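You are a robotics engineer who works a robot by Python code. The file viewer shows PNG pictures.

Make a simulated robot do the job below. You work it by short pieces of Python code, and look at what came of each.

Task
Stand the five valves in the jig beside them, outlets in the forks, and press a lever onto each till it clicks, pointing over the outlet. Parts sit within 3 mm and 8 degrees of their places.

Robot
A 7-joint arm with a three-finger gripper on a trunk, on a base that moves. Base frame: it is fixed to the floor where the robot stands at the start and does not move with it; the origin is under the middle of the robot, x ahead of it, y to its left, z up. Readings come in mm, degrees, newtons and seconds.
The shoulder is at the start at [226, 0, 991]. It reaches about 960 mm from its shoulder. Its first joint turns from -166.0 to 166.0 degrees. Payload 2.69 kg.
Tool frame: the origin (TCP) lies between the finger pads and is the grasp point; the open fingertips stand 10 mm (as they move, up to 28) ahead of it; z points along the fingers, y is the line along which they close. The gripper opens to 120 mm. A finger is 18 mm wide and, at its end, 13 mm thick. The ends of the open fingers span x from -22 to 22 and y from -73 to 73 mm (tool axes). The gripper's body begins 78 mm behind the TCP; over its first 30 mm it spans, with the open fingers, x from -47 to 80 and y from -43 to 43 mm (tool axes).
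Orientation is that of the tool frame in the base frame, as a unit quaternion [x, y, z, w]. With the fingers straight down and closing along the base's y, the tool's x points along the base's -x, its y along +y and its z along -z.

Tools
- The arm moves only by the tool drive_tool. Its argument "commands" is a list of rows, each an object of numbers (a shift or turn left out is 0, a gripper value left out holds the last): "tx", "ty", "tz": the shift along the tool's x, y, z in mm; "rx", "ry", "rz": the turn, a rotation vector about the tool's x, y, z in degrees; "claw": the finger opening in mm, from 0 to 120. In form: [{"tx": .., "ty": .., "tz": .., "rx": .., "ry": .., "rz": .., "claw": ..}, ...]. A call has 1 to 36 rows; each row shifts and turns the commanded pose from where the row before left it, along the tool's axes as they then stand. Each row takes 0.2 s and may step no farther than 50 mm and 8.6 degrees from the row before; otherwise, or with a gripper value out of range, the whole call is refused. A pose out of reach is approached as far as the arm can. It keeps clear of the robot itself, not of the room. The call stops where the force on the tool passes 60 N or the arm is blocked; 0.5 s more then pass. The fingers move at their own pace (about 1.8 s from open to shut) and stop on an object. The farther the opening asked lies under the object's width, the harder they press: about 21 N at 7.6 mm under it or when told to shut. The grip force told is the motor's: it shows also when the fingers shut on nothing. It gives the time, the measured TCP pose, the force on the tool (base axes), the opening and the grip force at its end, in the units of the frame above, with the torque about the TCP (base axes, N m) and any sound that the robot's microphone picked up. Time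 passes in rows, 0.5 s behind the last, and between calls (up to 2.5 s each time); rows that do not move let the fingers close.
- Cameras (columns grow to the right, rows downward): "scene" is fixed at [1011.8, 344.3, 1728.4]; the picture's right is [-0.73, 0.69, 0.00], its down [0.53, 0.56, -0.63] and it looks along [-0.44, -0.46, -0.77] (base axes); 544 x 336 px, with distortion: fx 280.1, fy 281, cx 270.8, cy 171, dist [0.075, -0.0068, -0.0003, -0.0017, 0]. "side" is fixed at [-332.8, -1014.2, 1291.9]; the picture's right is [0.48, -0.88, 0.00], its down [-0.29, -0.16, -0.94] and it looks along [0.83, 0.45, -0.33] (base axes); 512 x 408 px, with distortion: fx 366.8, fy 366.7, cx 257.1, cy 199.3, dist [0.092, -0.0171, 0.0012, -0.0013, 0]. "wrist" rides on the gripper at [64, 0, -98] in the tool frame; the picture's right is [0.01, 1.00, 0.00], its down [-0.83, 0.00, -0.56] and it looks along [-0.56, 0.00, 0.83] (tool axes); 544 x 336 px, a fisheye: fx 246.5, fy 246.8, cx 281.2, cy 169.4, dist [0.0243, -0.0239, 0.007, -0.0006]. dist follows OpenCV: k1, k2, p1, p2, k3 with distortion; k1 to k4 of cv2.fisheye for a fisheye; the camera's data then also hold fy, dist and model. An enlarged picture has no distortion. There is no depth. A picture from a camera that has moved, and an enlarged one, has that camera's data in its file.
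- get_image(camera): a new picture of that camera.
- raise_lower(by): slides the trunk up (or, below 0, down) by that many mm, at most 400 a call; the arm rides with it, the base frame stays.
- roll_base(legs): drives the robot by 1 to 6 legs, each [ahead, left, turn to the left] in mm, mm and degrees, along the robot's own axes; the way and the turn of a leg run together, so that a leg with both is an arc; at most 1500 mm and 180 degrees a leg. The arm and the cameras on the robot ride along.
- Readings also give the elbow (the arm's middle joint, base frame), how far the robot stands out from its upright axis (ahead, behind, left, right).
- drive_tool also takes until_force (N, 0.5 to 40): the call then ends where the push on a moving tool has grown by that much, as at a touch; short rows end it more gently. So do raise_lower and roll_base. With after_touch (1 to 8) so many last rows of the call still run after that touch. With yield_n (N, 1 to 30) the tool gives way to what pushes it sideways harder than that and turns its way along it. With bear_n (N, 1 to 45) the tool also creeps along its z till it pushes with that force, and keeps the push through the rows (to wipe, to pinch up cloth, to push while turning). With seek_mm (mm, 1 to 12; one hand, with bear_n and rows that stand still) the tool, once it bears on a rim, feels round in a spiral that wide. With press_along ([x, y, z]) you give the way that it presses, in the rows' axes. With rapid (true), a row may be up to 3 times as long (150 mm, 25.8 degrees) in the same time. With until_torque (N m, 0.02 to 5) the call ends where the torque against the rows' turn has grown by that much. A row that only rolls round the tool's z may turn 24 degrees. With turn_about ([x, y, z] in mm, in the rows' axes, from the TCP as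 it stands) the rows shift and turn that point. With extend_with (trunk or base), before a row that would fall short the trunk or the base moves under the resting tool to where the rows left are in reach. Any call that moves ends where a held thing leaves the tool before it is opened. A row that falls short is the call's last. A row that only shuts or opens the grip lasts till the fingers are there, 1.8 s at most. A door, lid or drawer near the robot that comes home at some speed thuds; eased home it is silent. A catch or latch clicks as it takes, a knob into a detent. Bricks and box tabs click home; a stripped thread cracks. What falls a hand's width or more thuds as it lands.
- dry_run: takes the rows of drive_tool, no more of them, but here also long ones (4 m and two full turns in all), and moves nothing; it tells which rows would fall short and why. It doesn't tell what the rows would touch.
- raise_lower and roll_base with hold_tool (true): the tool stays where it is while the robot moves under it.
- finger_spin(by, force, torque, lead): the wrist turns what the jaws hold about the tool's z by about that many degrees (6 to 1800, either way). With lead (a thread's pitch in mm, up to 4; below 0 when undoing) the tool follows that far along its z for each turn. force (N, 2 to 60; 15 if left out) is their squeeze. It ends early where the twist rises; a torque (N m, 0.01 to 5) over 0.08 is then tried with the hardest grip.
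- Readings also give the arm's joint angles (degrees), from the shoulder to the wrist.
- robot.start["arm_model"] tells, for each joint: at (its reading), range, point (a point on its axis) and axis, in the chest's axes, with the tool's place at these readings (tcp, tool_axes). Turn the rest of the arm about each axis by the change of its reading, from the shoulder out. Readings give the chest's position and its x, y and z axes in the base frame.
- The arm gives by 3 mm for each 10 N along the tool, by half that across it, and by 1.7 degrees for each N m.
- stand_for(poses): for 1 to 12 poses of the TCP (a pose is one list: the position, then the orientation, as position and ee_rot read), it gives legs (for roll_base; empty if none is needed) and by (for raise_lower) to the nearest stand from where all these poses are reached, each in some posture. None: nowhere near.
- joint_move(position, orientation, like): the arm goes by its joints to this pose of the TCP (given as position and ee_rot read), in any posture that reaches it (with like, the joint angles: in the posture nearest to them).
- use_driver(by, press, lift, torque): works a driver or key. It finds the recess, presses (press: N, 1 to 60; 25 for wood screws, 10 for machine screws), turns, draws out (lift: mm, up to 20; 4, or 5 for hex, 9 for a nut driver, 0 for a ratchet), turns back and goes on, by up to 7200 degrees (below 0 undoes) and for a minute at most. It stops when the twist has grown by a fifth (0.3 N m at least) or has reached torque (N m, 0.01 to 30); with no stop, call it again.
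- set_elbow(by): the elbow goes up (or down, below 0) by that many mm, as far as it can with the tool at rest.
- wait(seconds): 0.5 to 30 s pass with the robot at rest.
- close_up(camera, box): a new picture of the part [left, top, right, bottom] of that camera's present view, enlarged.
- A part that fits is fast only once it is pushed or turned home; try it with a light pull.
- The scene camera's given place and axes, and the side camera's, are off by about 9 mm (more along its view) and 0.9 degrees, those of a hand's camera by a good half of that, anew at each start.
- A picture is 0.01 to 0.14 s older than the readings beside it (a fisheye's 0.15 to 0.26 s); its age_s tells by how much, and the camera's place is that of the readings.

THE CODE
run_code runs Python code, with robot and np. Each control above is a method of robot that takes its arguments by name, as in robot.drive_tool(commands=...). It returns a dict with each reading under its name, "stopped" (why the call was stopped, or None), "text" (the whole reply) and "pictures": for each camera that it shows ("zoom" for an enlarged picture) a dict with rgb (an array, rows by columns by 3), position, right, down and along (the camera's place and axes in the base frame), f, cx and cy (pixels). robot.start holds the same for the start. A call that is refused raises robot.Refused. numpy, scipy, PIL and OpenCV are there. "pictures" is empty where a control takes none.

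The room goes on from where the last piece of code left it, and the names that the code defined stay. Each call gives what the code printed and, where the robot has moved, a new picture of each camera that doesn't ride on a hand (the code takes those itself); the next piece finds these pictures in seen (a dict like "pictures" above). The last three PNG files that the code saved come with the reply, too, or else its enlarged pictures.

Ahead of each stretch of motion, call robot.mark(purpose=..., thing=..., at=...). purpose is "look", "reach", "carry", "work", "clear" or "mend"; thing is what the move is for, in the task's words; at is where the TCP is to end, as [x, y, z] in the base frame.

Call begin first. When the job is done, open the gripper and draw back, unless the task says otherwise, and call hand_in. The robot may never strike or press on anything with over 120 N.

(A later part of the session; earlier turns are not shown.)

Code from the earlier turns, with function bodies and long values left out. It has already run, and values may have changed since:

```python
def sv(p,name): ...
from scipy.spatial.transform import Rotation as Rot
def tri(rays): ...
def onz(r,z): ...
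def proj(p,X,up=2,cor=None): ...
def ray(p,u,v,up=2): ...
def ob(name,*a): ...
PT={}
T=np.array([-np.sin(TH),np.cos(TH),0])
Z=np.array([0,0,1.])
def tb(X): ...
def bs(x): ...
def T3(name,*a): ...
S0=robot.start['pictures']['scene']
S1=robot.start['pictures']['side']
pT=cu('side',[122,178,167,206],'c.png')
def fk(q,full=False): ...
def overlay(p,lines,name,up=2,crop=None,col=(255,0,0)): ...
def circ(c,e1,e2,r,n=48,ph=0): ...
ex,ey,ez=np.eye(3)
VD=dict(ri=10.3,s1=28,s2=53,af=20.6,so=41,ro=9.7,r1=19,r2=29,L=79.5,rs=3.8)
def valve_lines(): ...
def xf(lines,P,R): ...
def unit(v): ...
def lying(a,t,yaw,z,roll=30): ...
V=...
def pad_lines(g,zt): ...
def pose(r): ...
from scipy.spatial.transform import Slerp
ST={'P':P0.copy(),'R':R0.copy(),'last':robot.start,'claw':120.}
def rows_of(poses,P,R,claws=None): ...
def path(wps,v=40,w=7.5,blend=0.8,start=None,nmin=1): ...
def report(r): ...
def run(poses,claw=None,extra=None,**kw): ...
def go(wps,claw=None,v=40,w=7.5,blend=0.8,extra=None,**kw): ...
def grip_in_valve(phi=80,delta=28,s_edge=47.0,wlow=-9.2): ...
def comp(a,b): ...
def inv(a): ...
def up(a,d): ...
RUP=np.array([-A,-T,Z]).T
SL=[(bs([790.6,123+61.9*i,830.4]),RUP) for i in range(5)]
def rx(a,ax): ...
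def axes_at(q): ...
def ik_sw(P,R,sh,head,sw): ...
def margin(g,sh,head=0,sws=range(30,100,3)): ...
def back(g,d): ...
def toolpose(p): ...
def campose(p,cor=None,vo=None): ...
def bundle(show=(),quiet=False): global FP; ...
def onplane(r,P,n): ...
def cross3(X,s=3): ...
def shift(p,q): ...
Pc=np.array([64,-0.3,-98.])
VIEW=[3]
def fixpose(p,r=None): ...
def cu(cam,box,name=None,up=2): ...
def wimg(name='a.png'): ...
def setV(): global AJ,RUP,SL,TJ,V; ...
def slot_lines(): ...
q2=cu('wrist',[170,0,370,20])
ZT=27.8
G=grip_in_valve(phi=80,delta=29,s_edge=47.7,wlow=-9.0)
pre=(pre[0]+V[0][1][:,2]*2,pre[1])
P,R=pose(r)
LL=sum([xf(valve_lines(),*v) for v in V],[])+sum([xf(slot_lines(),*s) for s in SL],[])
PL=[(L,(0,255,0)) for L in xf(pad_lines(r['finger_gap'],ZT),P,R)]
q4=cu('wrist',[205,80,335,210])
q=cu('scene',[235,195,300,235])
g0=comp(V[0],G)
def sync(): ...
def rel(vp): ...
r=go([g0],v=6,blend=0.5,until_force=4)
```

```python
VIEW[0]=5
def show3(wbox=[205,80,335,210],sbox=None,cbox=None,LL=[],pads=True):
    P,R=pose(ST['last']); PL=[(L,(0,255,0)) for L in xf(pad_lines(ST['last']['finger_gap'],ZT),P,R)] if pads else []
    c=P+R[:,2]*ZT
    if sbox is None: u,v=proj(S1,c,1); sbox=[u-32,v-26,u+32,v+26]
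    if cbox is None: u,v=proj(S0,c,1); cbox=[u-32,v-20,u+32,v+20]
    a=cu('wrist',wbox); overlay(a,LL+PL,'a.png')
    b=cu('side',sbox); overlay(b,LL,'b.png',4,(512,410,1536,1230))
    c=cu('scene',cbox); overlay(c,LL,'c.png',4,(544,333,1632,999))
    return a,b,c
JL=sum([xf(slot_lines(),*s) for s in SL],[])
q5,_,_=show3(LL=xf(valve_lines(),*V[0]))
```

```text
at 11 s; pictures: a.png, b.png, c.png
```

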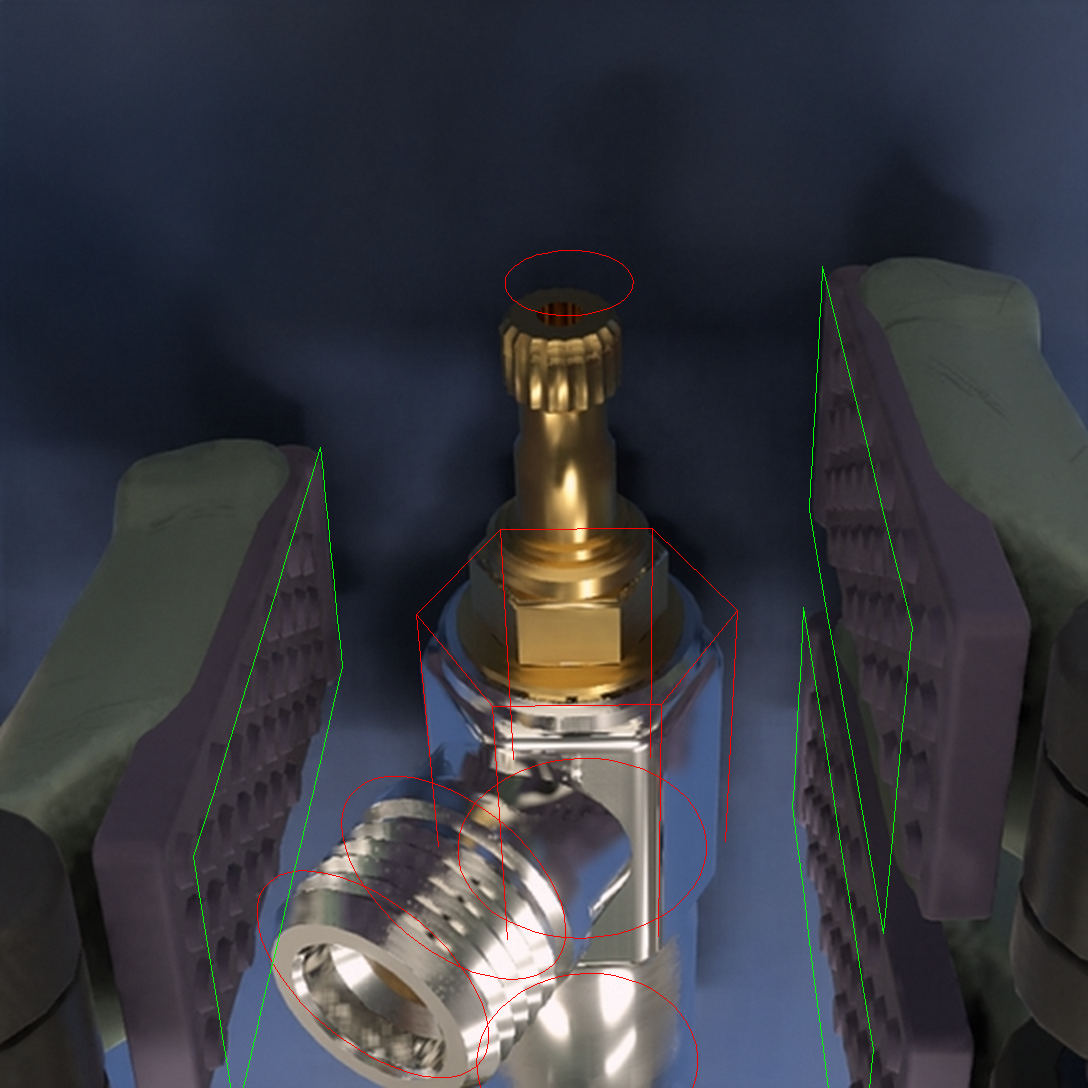

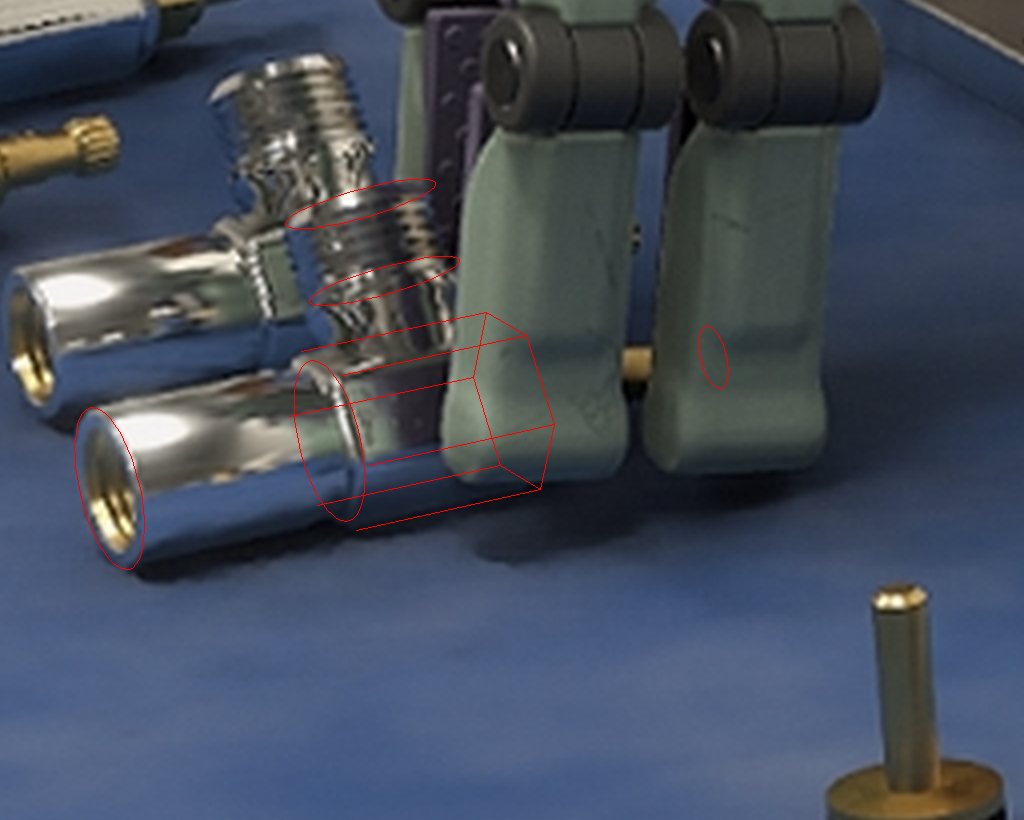

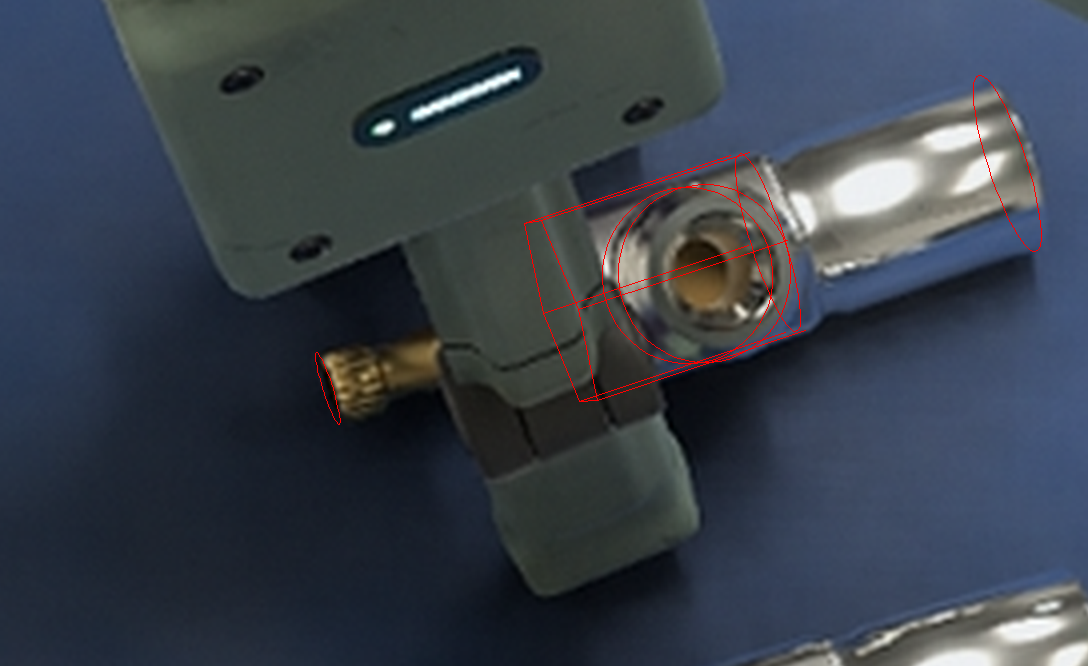

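```python
sync()
s=V[0][1][:,2]
tgt=(ST['P']+0.5*s-0.2*T-1.2*Z,ST['R'])
r=run([tgt],extra=[{'claw':0},{'claw':0}]); VIEW[0]=6
q6,_,_=show3(LL=xf(valve_lines(),V[0][0]-1.5*s,V[0][1]))
```

```text
t 11.9 stop None | tcp [634.08 251.38 853.5 ] err [ 2.14 -1.03  1.9 ] rot err [0. 0. 0.] F [-0.19 -0.31  0.1 ] Tq [-0.01  0.02 -0.01] gap 21.3 grip 20.8
   q [-11.3, 110.2, 96.6, 90.3, 61.2, 88.5, -53.7] elbow [ 429.21  523.23 1113.  ] chest [166.2, 266.2, 990.3] {'mean force': [0.09, -0.15, 0.01], "joints allow a turn about the tool's z of": [230.0, -120.0]}
at 12 s; pictures: scene, side, a.png, b.png, c.png
```

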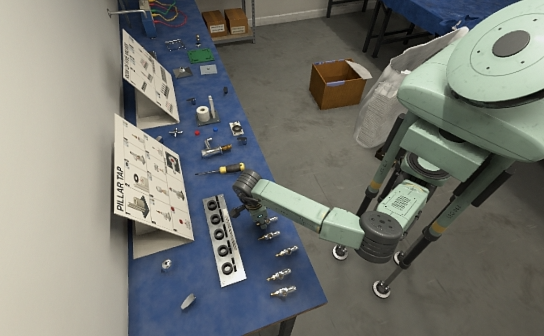

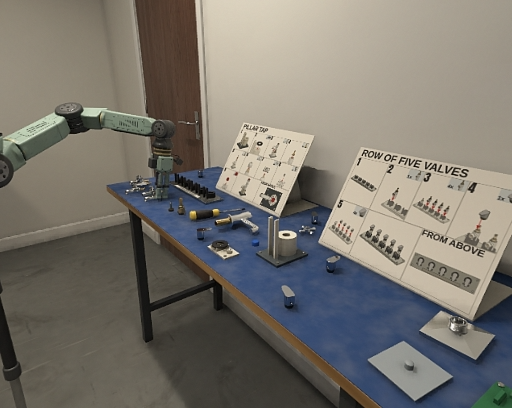

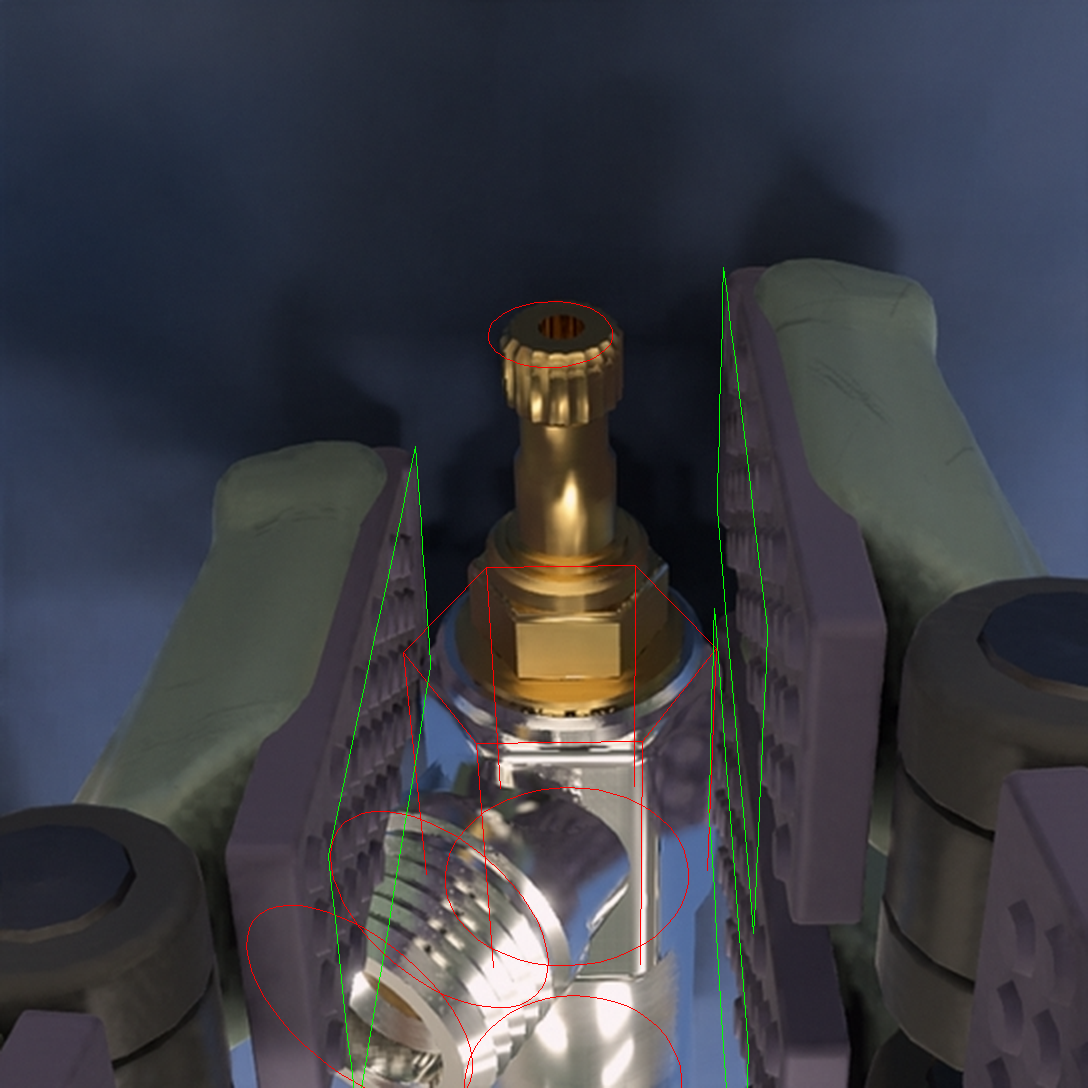

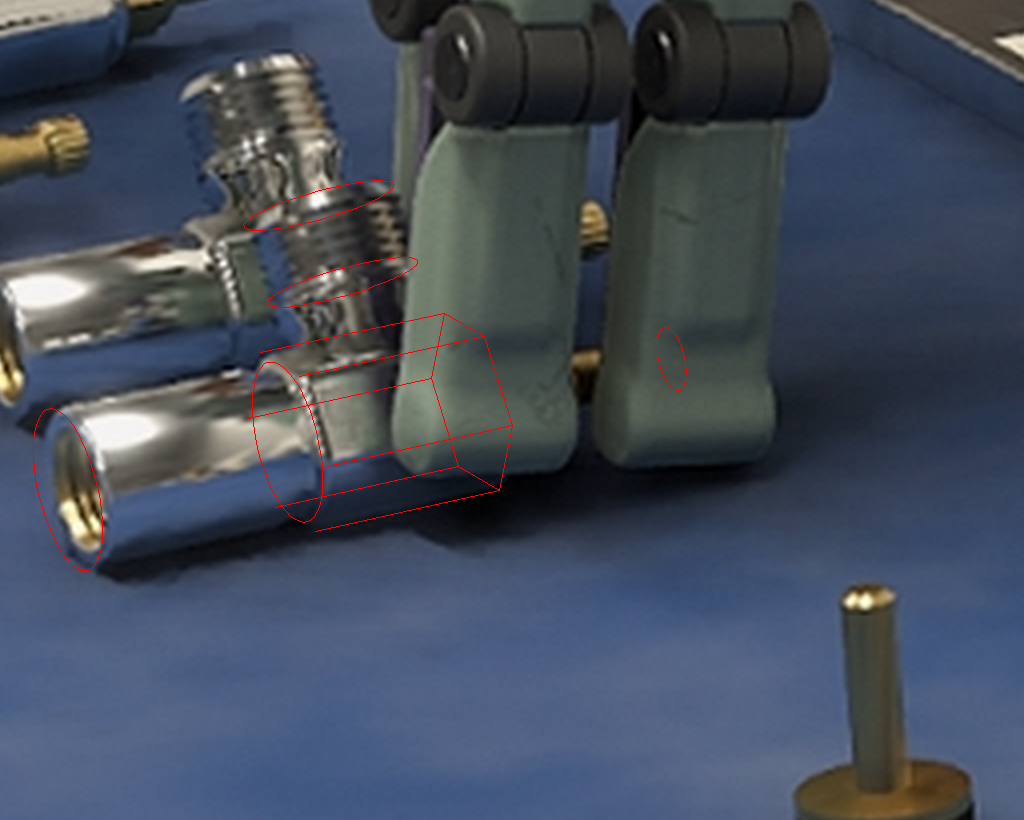

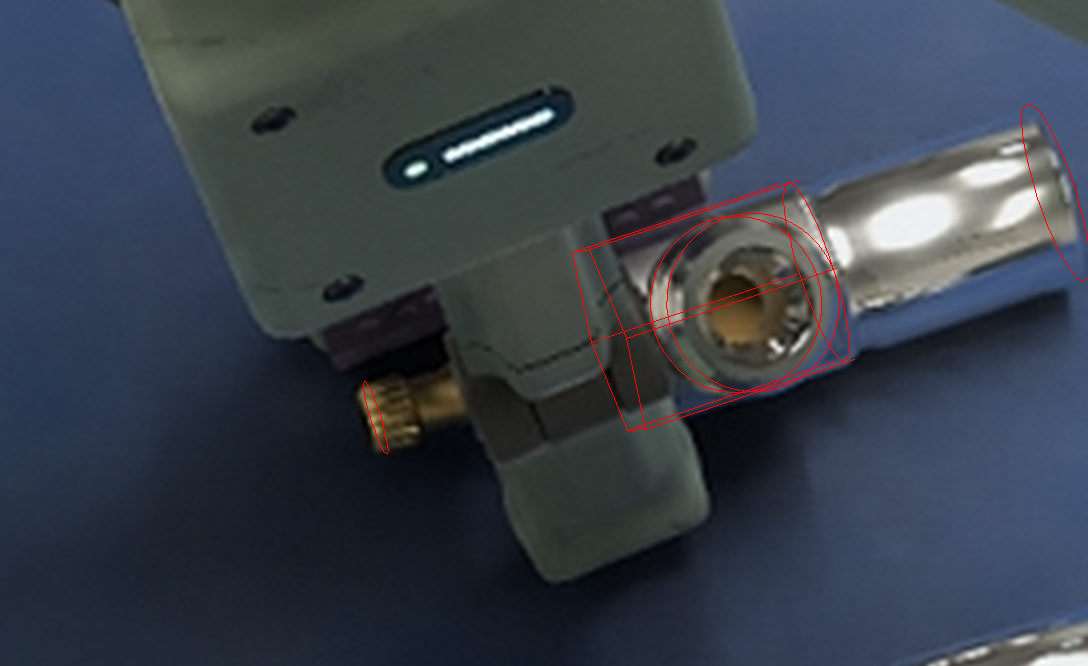

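```python
ST['P']=bs([634.2,252.0,852.0])
s0=comp(SL[0],G)
robot.mark(purpose='carry',thing='first valve',at=[float(x) for x in s0[0]])
r=go([up((ST['P'],ST['R']),40)],v=20,blend=0.6); VIEW[0]=7
def fkr(r):
    p,R=fk(np.array(r['joint angles'])); C=np.array(r['chest axes']).T
    return np.array(r['chest position'])+C@p,C@R
print('fk',tb(fkr(r)[0]))
q7,_,_=show3(LL=xf(valve_lines(),*comp(pose(r),inv(G))))
print('cam',tb(q7['pos0']-pose(r)[1]@Pc))
```

```text
t 13.0 stop None | tcp [633.42 251.85 891.2 ] err [-0.78 -0.15 -0.8 ] rot err [-0.08 -0.14  0.01] F [ 0.  0. -1.] Tq [-0.01 -0.05 -0.02] gap 21.3 grip 21.2
   q [-11.6, 110.1, 90.9, 88.5, 61.3, 94.3, -54.6] elbow [ 426.08  519.71 1118.5 ] chest [166.2, 266.2, 990.5] {"joints allow a turn about the tool's z of": [230.0, -120.0]}
fk [633.26 252.12 891.8 ]
cam [632.85 253.44 893.16]
at 13 s; pictures: scene, side, a.png, b.png, c.png
```

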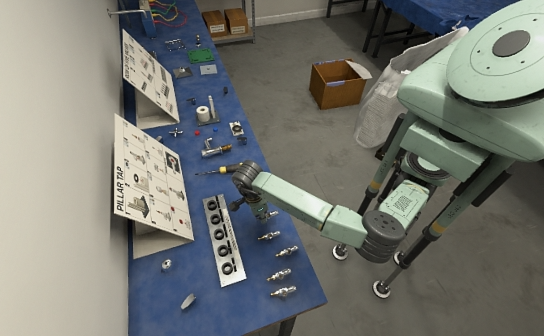

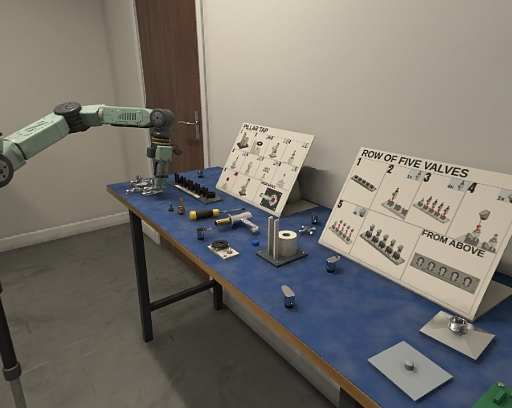

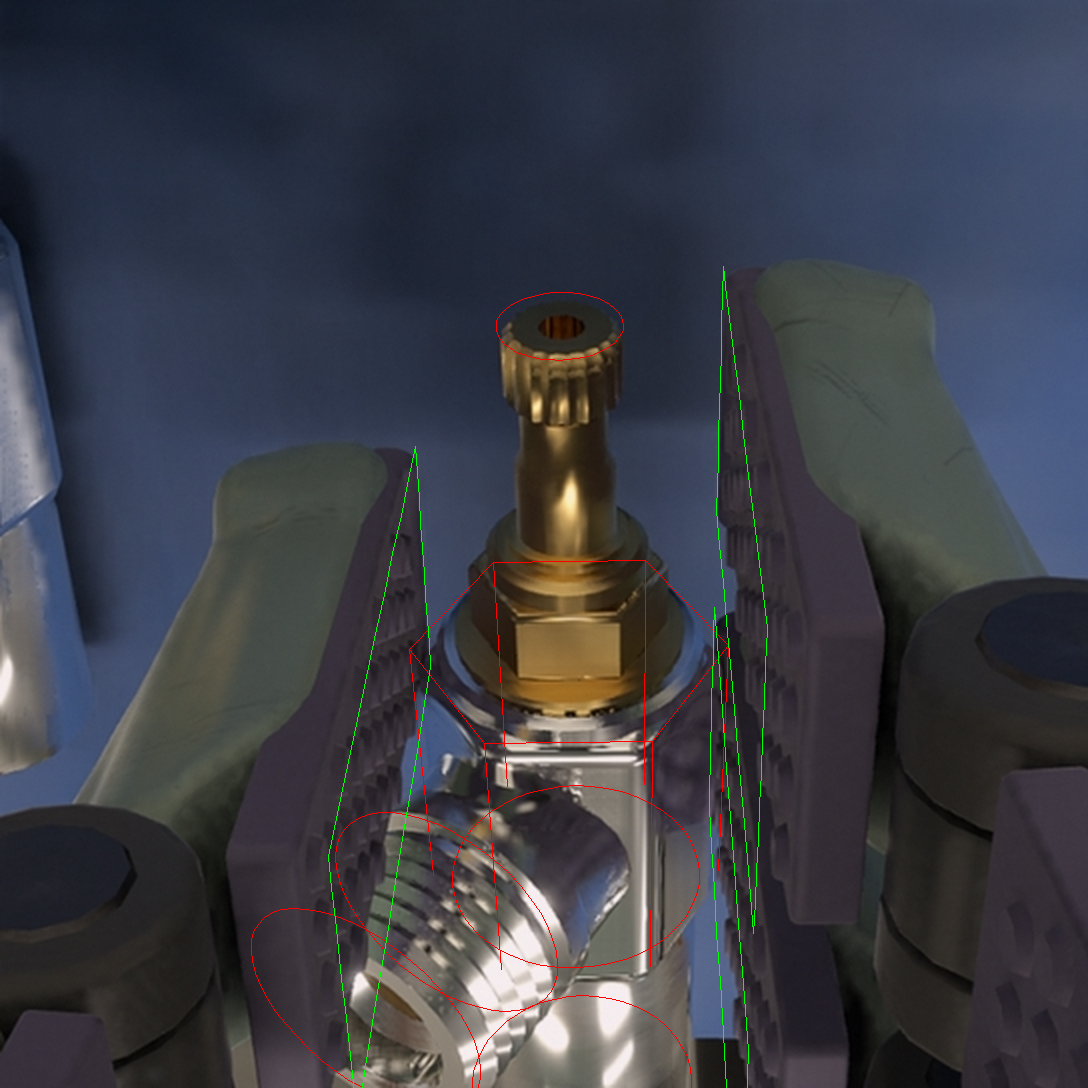

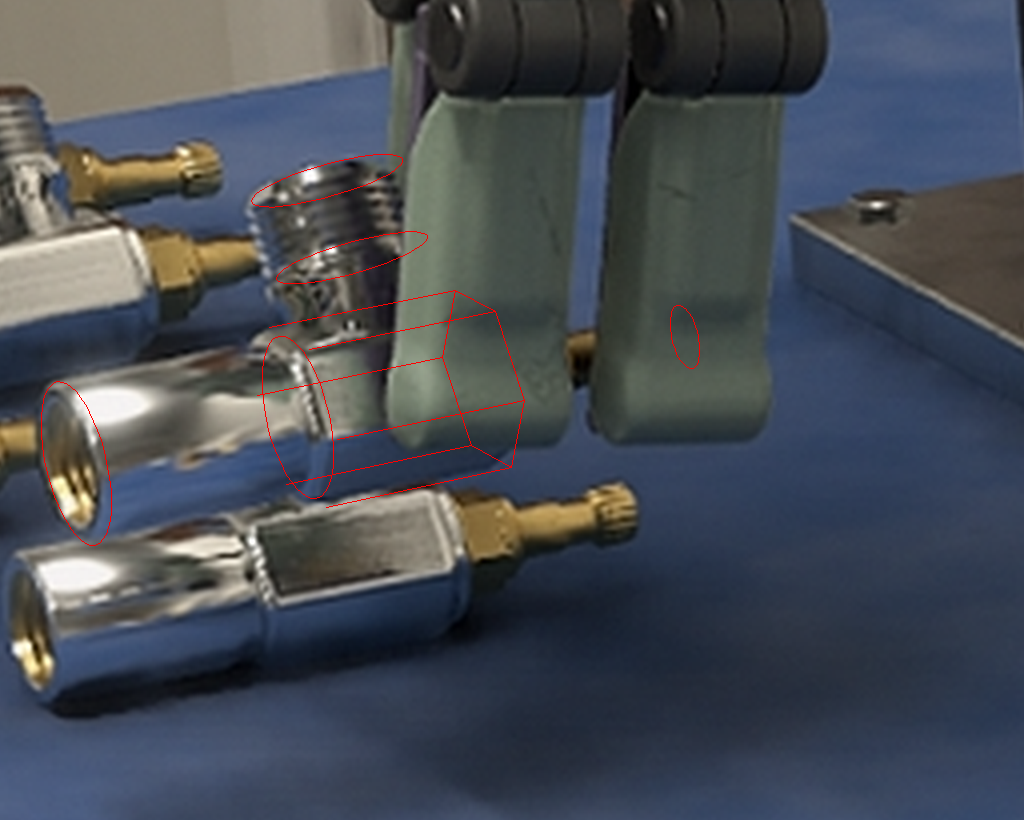

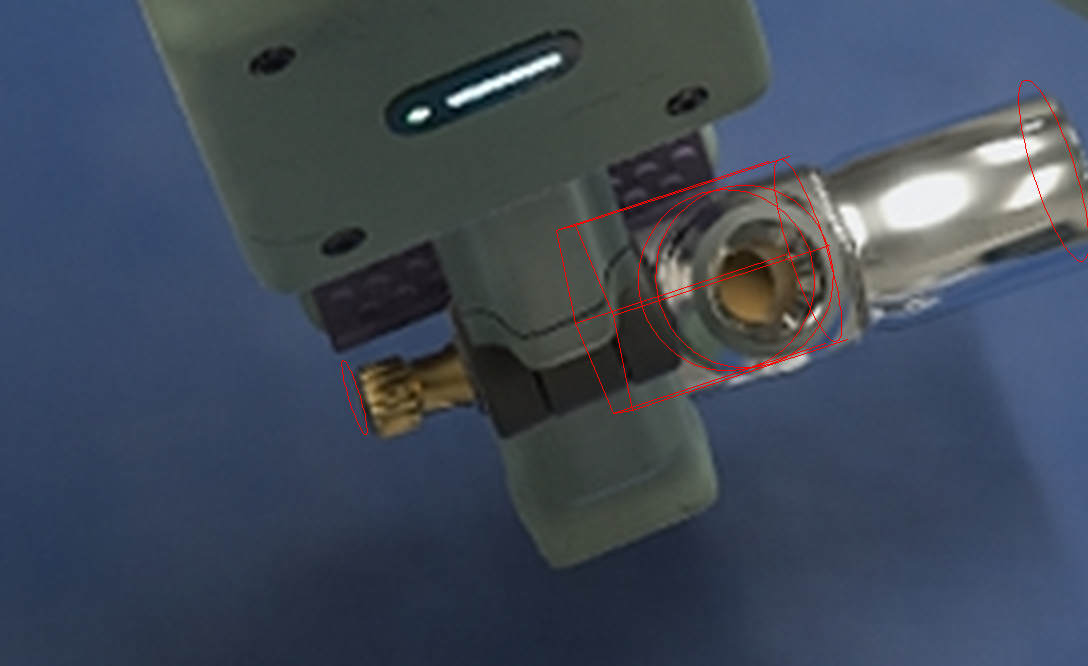

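```python
P,R=pose(ST['last']); u,v=proj(S1,P-R[:,2]*140,1)
q=cu('side',[u-65,v-52,u+65,v+52])
def box_lines(x0,x1,y0,y1,z0,z1):
    L=[np.array([[x0,y0,z],[x1,y0,z],[x1,y1,z],[x0,y1,z],[x0,y0,z]],float) for z in (z0,z1)]
    return L+[np.array([a,b]) for a,b in zip(*L)]
HL=box_lines(-47,-25,-15,40,-140,-93)+[circ([0,0,z],ex,ey,36) for z in (-145,-170)]
overlay(q,xf(HL,P,R),'a.png')
for h in (0,8,15): print(h,comp(inv(up(s0,h)),(PT['spin'],np.eye(3)))[0],comp(inv(up(s0,h)),(PT['jump'],np.eye(3)))[0])
```

```text
0 [ -36.69  -13.   -149.82] [ -64.4   -65.7  -132.59]
8 [ -44.57  -13.   -148.43] [ -72.28  -65.7  -131.2 ]
15 [ -51.46  -13.   -147.21] [ -79.18  -65.7  -129.98]
at 13 s; pictures: a.png
```

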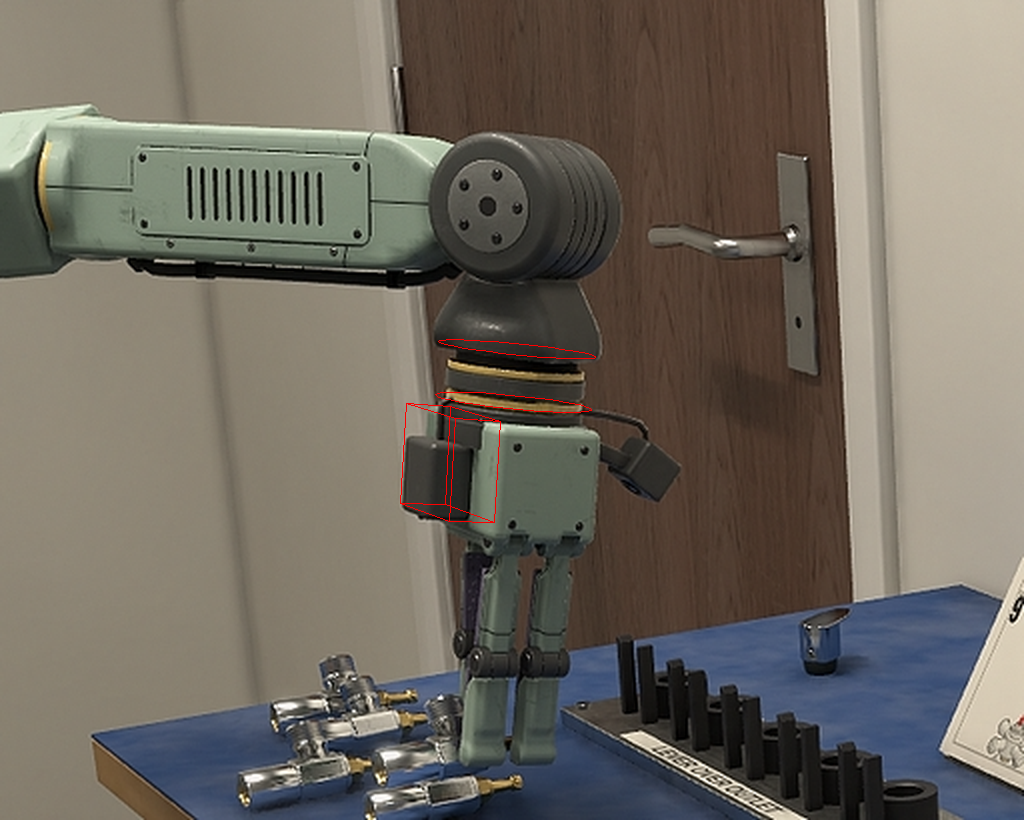

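```python
def mid(a,b,f): return a[0]*(1-f)+b[0]*f,Slerp([0,1],Rot.from_matrix([a[1],b[1]]))(f).as_matrix()
def cur(): return ST['P'].copy(),ST['R'].copy()
VP=np.concatenate(valve_lines()); FPt=np.concatenate(pad_lines(22,ZT)+pad_lines(50,ZT))
def boxd(X,lo,hi): return np.linalg.norm(np.maximum(0,np.maximum(lo-X,X-hi)),axis=1).min()
def clear_valve(pp,G):
    out=[]
    for p in pp:
        vp=comp(p,inv(G)); X=VP@vp[1].T+vp[0]; F=FPt@p[1].T+p[0]
        d=[min(boxd((Y-s[0])@s[1],np.array([19.5,-14,0]),np.array([27,14,45])) for s in SL) for Y in (X,F)]
        out.append(int(min(d)))
    return out
def carry_path(i,G,h=26):
    s=comp(SL[i],G); a=cur(); b=up(s,66)
    return path([up(mid(a,b,0.55),22),b,up(s,h)],v=[35,35,18],w=8,blend=0.8)
pp=carry_path(0,G); print(len(pp),clear_valve(pp,G))
d=robot.dry_run(commands=rows_of(pp,*cur()))['text']; print(d)
if min(clear_valve(pp,G))>=7 and 'every row' in d:
    r=run(pp,extra=[{'tx':0},{'tx':0}]); VIEW[0]=8
    W8=wimg('d.png')
    q8,_,_=show3(wbox=[185,90,365,270],LL=xf(valve_lines(),*comp(pose(r),inv(G)))+JL,pads=False)
    print('fk',tb(fkr(r)[0]),'cam',tb(q8['pos0']-pose(r)[1]@Pc))
```

```text
17 [101, 94, 80, 67, 58, 55, 57, 54, 44, 32, 15, 14, 16, 11, 9, 9, 9]
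every row is in reach
t 16.9 stop None | tcp [766.18 114.05 915.4 ] err [-0.96 -2.81 -0.47] rot err [ 0.14  0.15 -0.45] F [ 0.89 -0.25 -1.1 ] Tq [-0.04  0.    0.02] gap 21.3 grip 20.4
   q [22.9, 108.3, 114.6, 90.9, 142.8, 103.7, -117.3] elbow [ 475.84  328.72 1088.5 ] chest [166.2, 266.2, 990.1] {'mean force': [0.03, -0.37, -1.01], "joints allow a turn about the tool's z of": [300.0, -70.0]}
fk [766.16 115.18 915.06] cam [766.55 115.64 915.27]
at 17 s; pictures: scene, side, a.png, b.png, c.png
```

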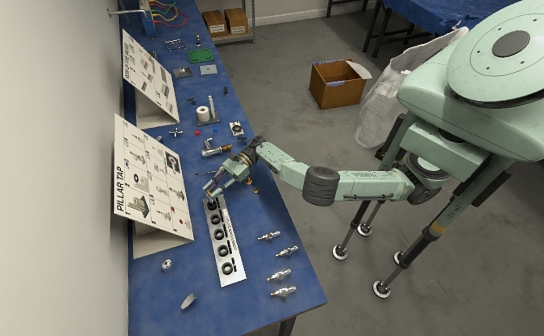

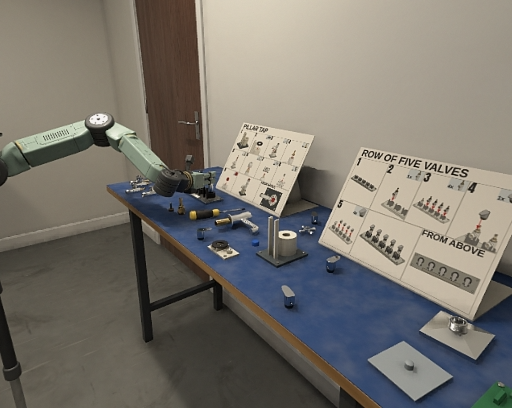

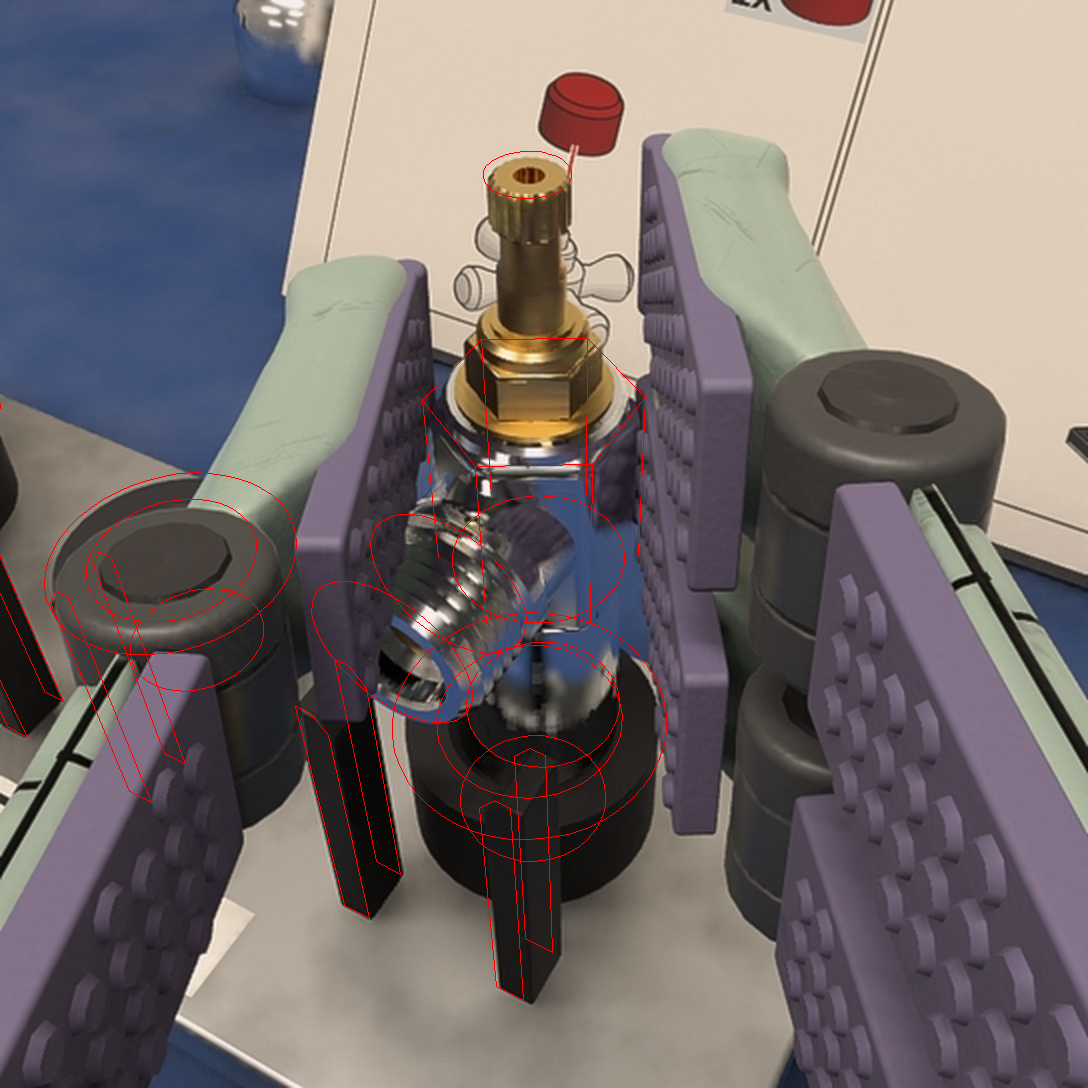

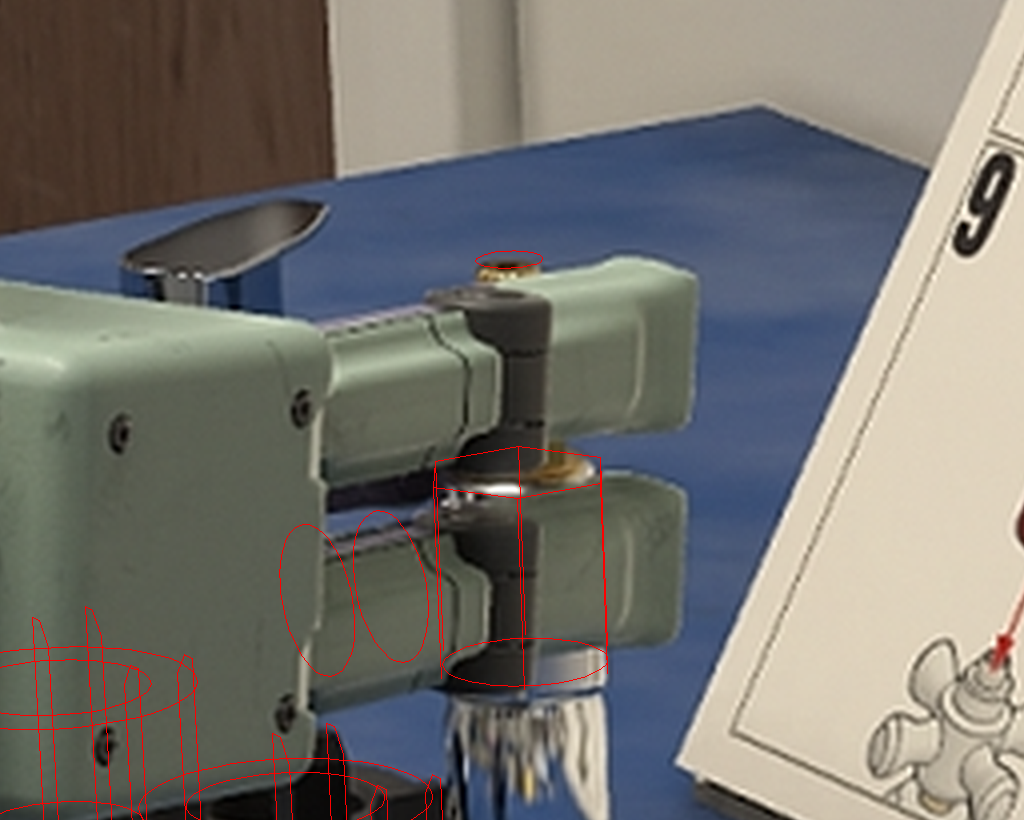

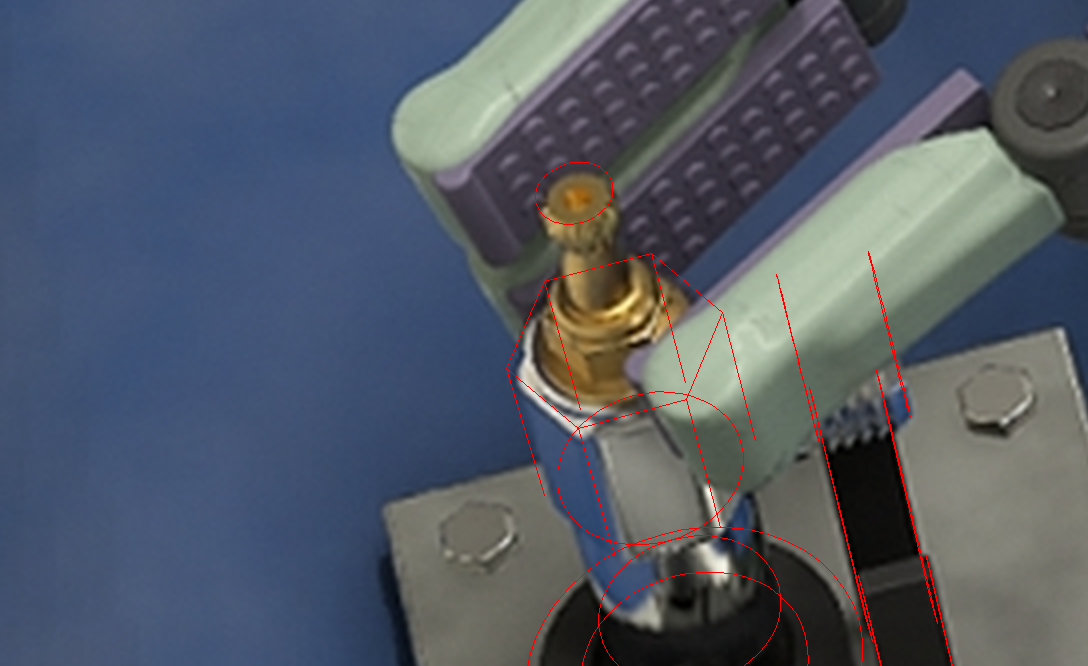

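```python
def slot_lines():
    L=[circ([0,0,19],ex,ey,17.5),circ([0,0,19],ex,ey,12),circ([0,0,0],ex,ey,17.5)]
    for s in (1,-1):
        L+=[np.array([[x,s*y,z] for y,z in [(10,0),(10,41.5),(12,45),(14.5,45),(14.5,0),(10,0)]]) for x in (19.5,27)]
    return L
JL=sum([xf(slot_lines(),*s) for s in SL],[])
VD.update(s1=26.8,s2=51.5)
def fixed2(c,LL):
    u,v=proj(S1,c,1); b=cu('side',[u-32,v-26,u+32,v+26]); overlay(b,LL,'b.png',4,(512,410,1536,1230))
    u,v=proj(S0,c,1); c=cu('scene',[u-32,v-20,u+32,v+20]); overlay(c,LL,'c.png',4,(544,233,1632,1099))
    return b,c
vp=comp(pose(ST['last']),inv(G)); LL=xf(valve_lines(),*vp)+JL
b8,c8=fixed2(SL[0][0]+45*Z,LL)
u,v=proj(W8,SL[0][0]+[0,0,19],1); q8b=cu('wrist',[u-48,v-40,u+48,v+56]); overlay(q8b,LL,'a.png')
print(comp(inv(SL[0]),vp))
```

```text
(array([ 1.03,  2.81, 25.51]), array([[ 1.  ,  0.01, -0.  ],
       [-0.01,  1.  ,  0.  ],
       [ 0.  , -0.  ,  1.  ]]))
at 17 s; pictures: b.png, c.png, a.png
```

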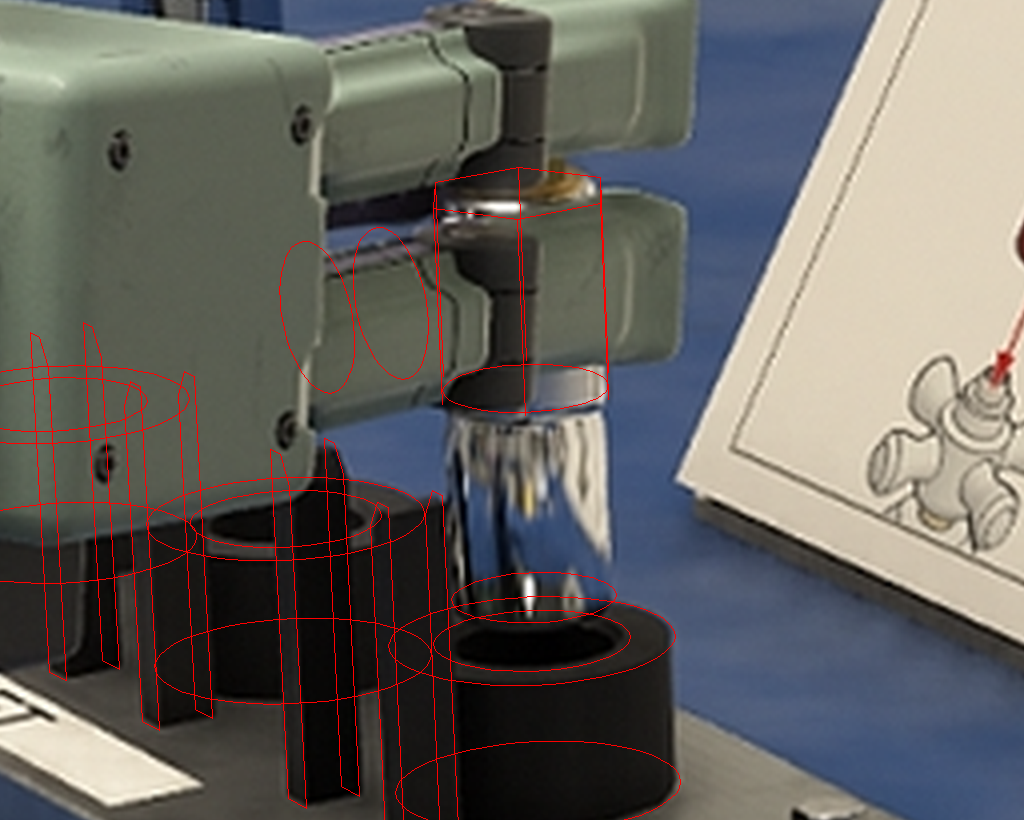

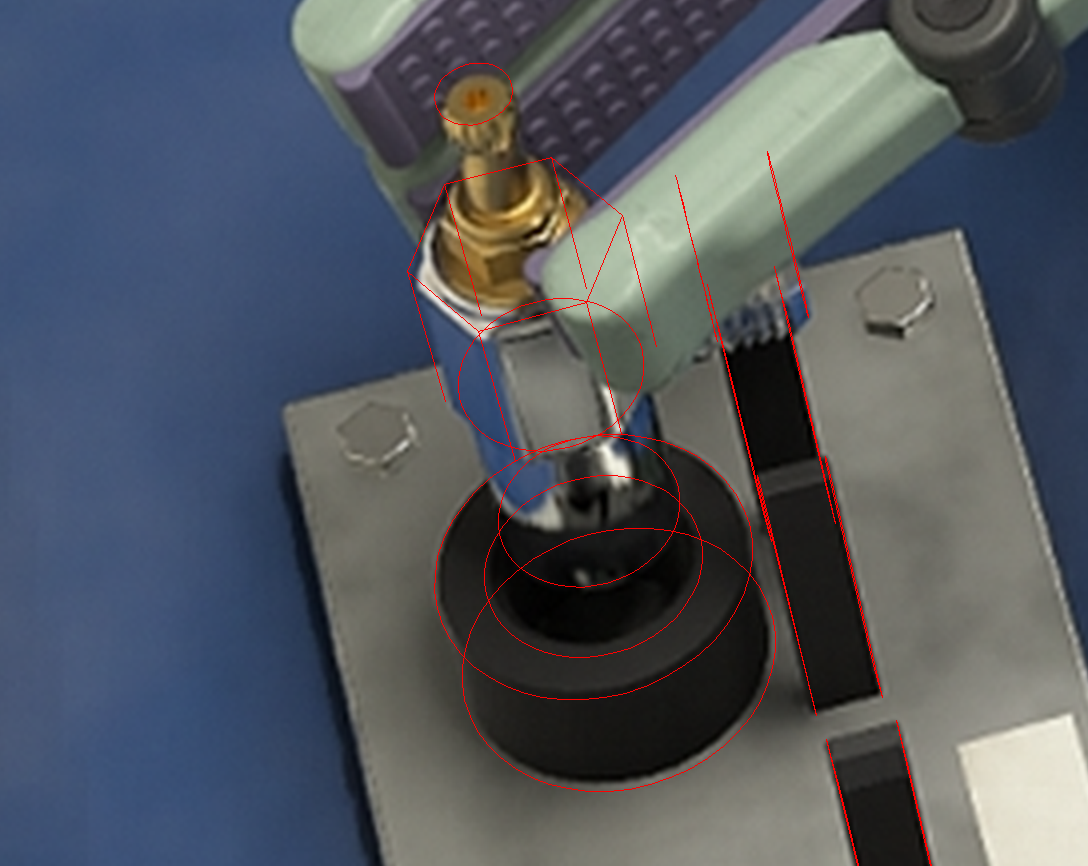

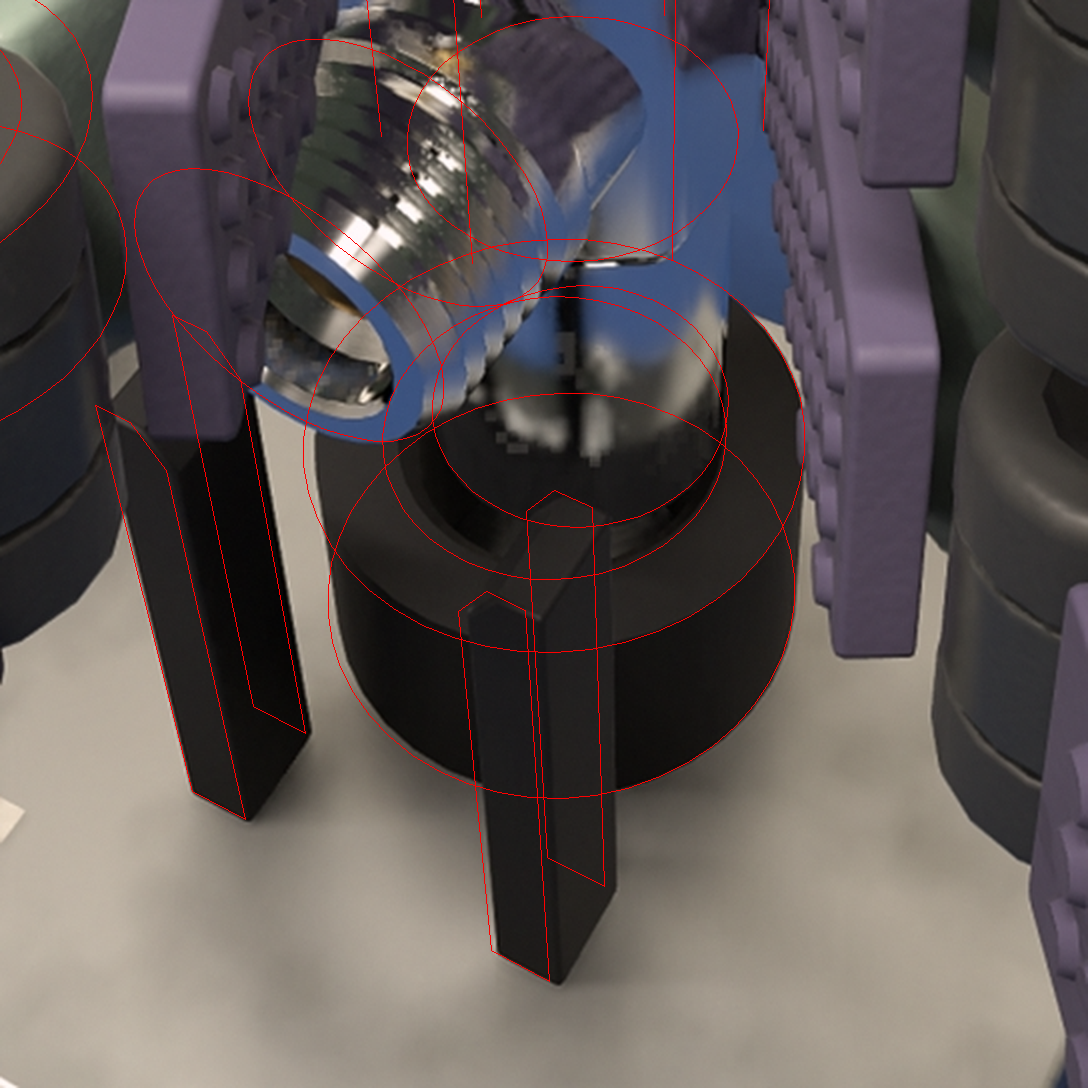

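```python
def shifted(d,yaw=0,about=None):
    P,R=cur(); Rz=rx(yaw,Z); c=P if about is None else about
    return c+Rz@(P-c)+bs(d),Rz@R
c=comp(cur(),inv(G))[0]
pp=[shifted([1.0,1.9,-1],0.4,c)]+[shifted([1.2,2.3,-z],0.4,c) for z in (3,6,10,14,18,21)]
r=run(pp,until_force=6); VIEW[0]=9
vp=comp(pose(r),inv(G)); print(comp(inv(SL[0]),vp)[0])
LL=xf(valve_lines(),*up(SL[0],4))+JL
fixed2(SL[0][0]+40*Z,LL)
q=cu('side',[160,160,230,216],'a.png')
```

```text
t 18.7 stop None | tcp [767.89 118.24 894.8 ] err [-0.52 -0.78 -0.07] rot err [ 0.1   0.13 -0.44] F [-1.18 -1.75 -1.1 ] Tq [-0.08  0.02 -0.06] gap 21.3 grip 20.7
   q [23.3, 106.3, 115.8, 90.2, 143.9, 103.8, -118.7] elbow [ 481.65  327.31 1074.4 ] chest [166.2, 266.1, 990.1] {"joints allow a turn about the tool's z of": [300.0, -60.0]}
[-0.63 -1.48  4.91]
at 19 s; pictures: scene, side, b.png, c.png, a.png
```

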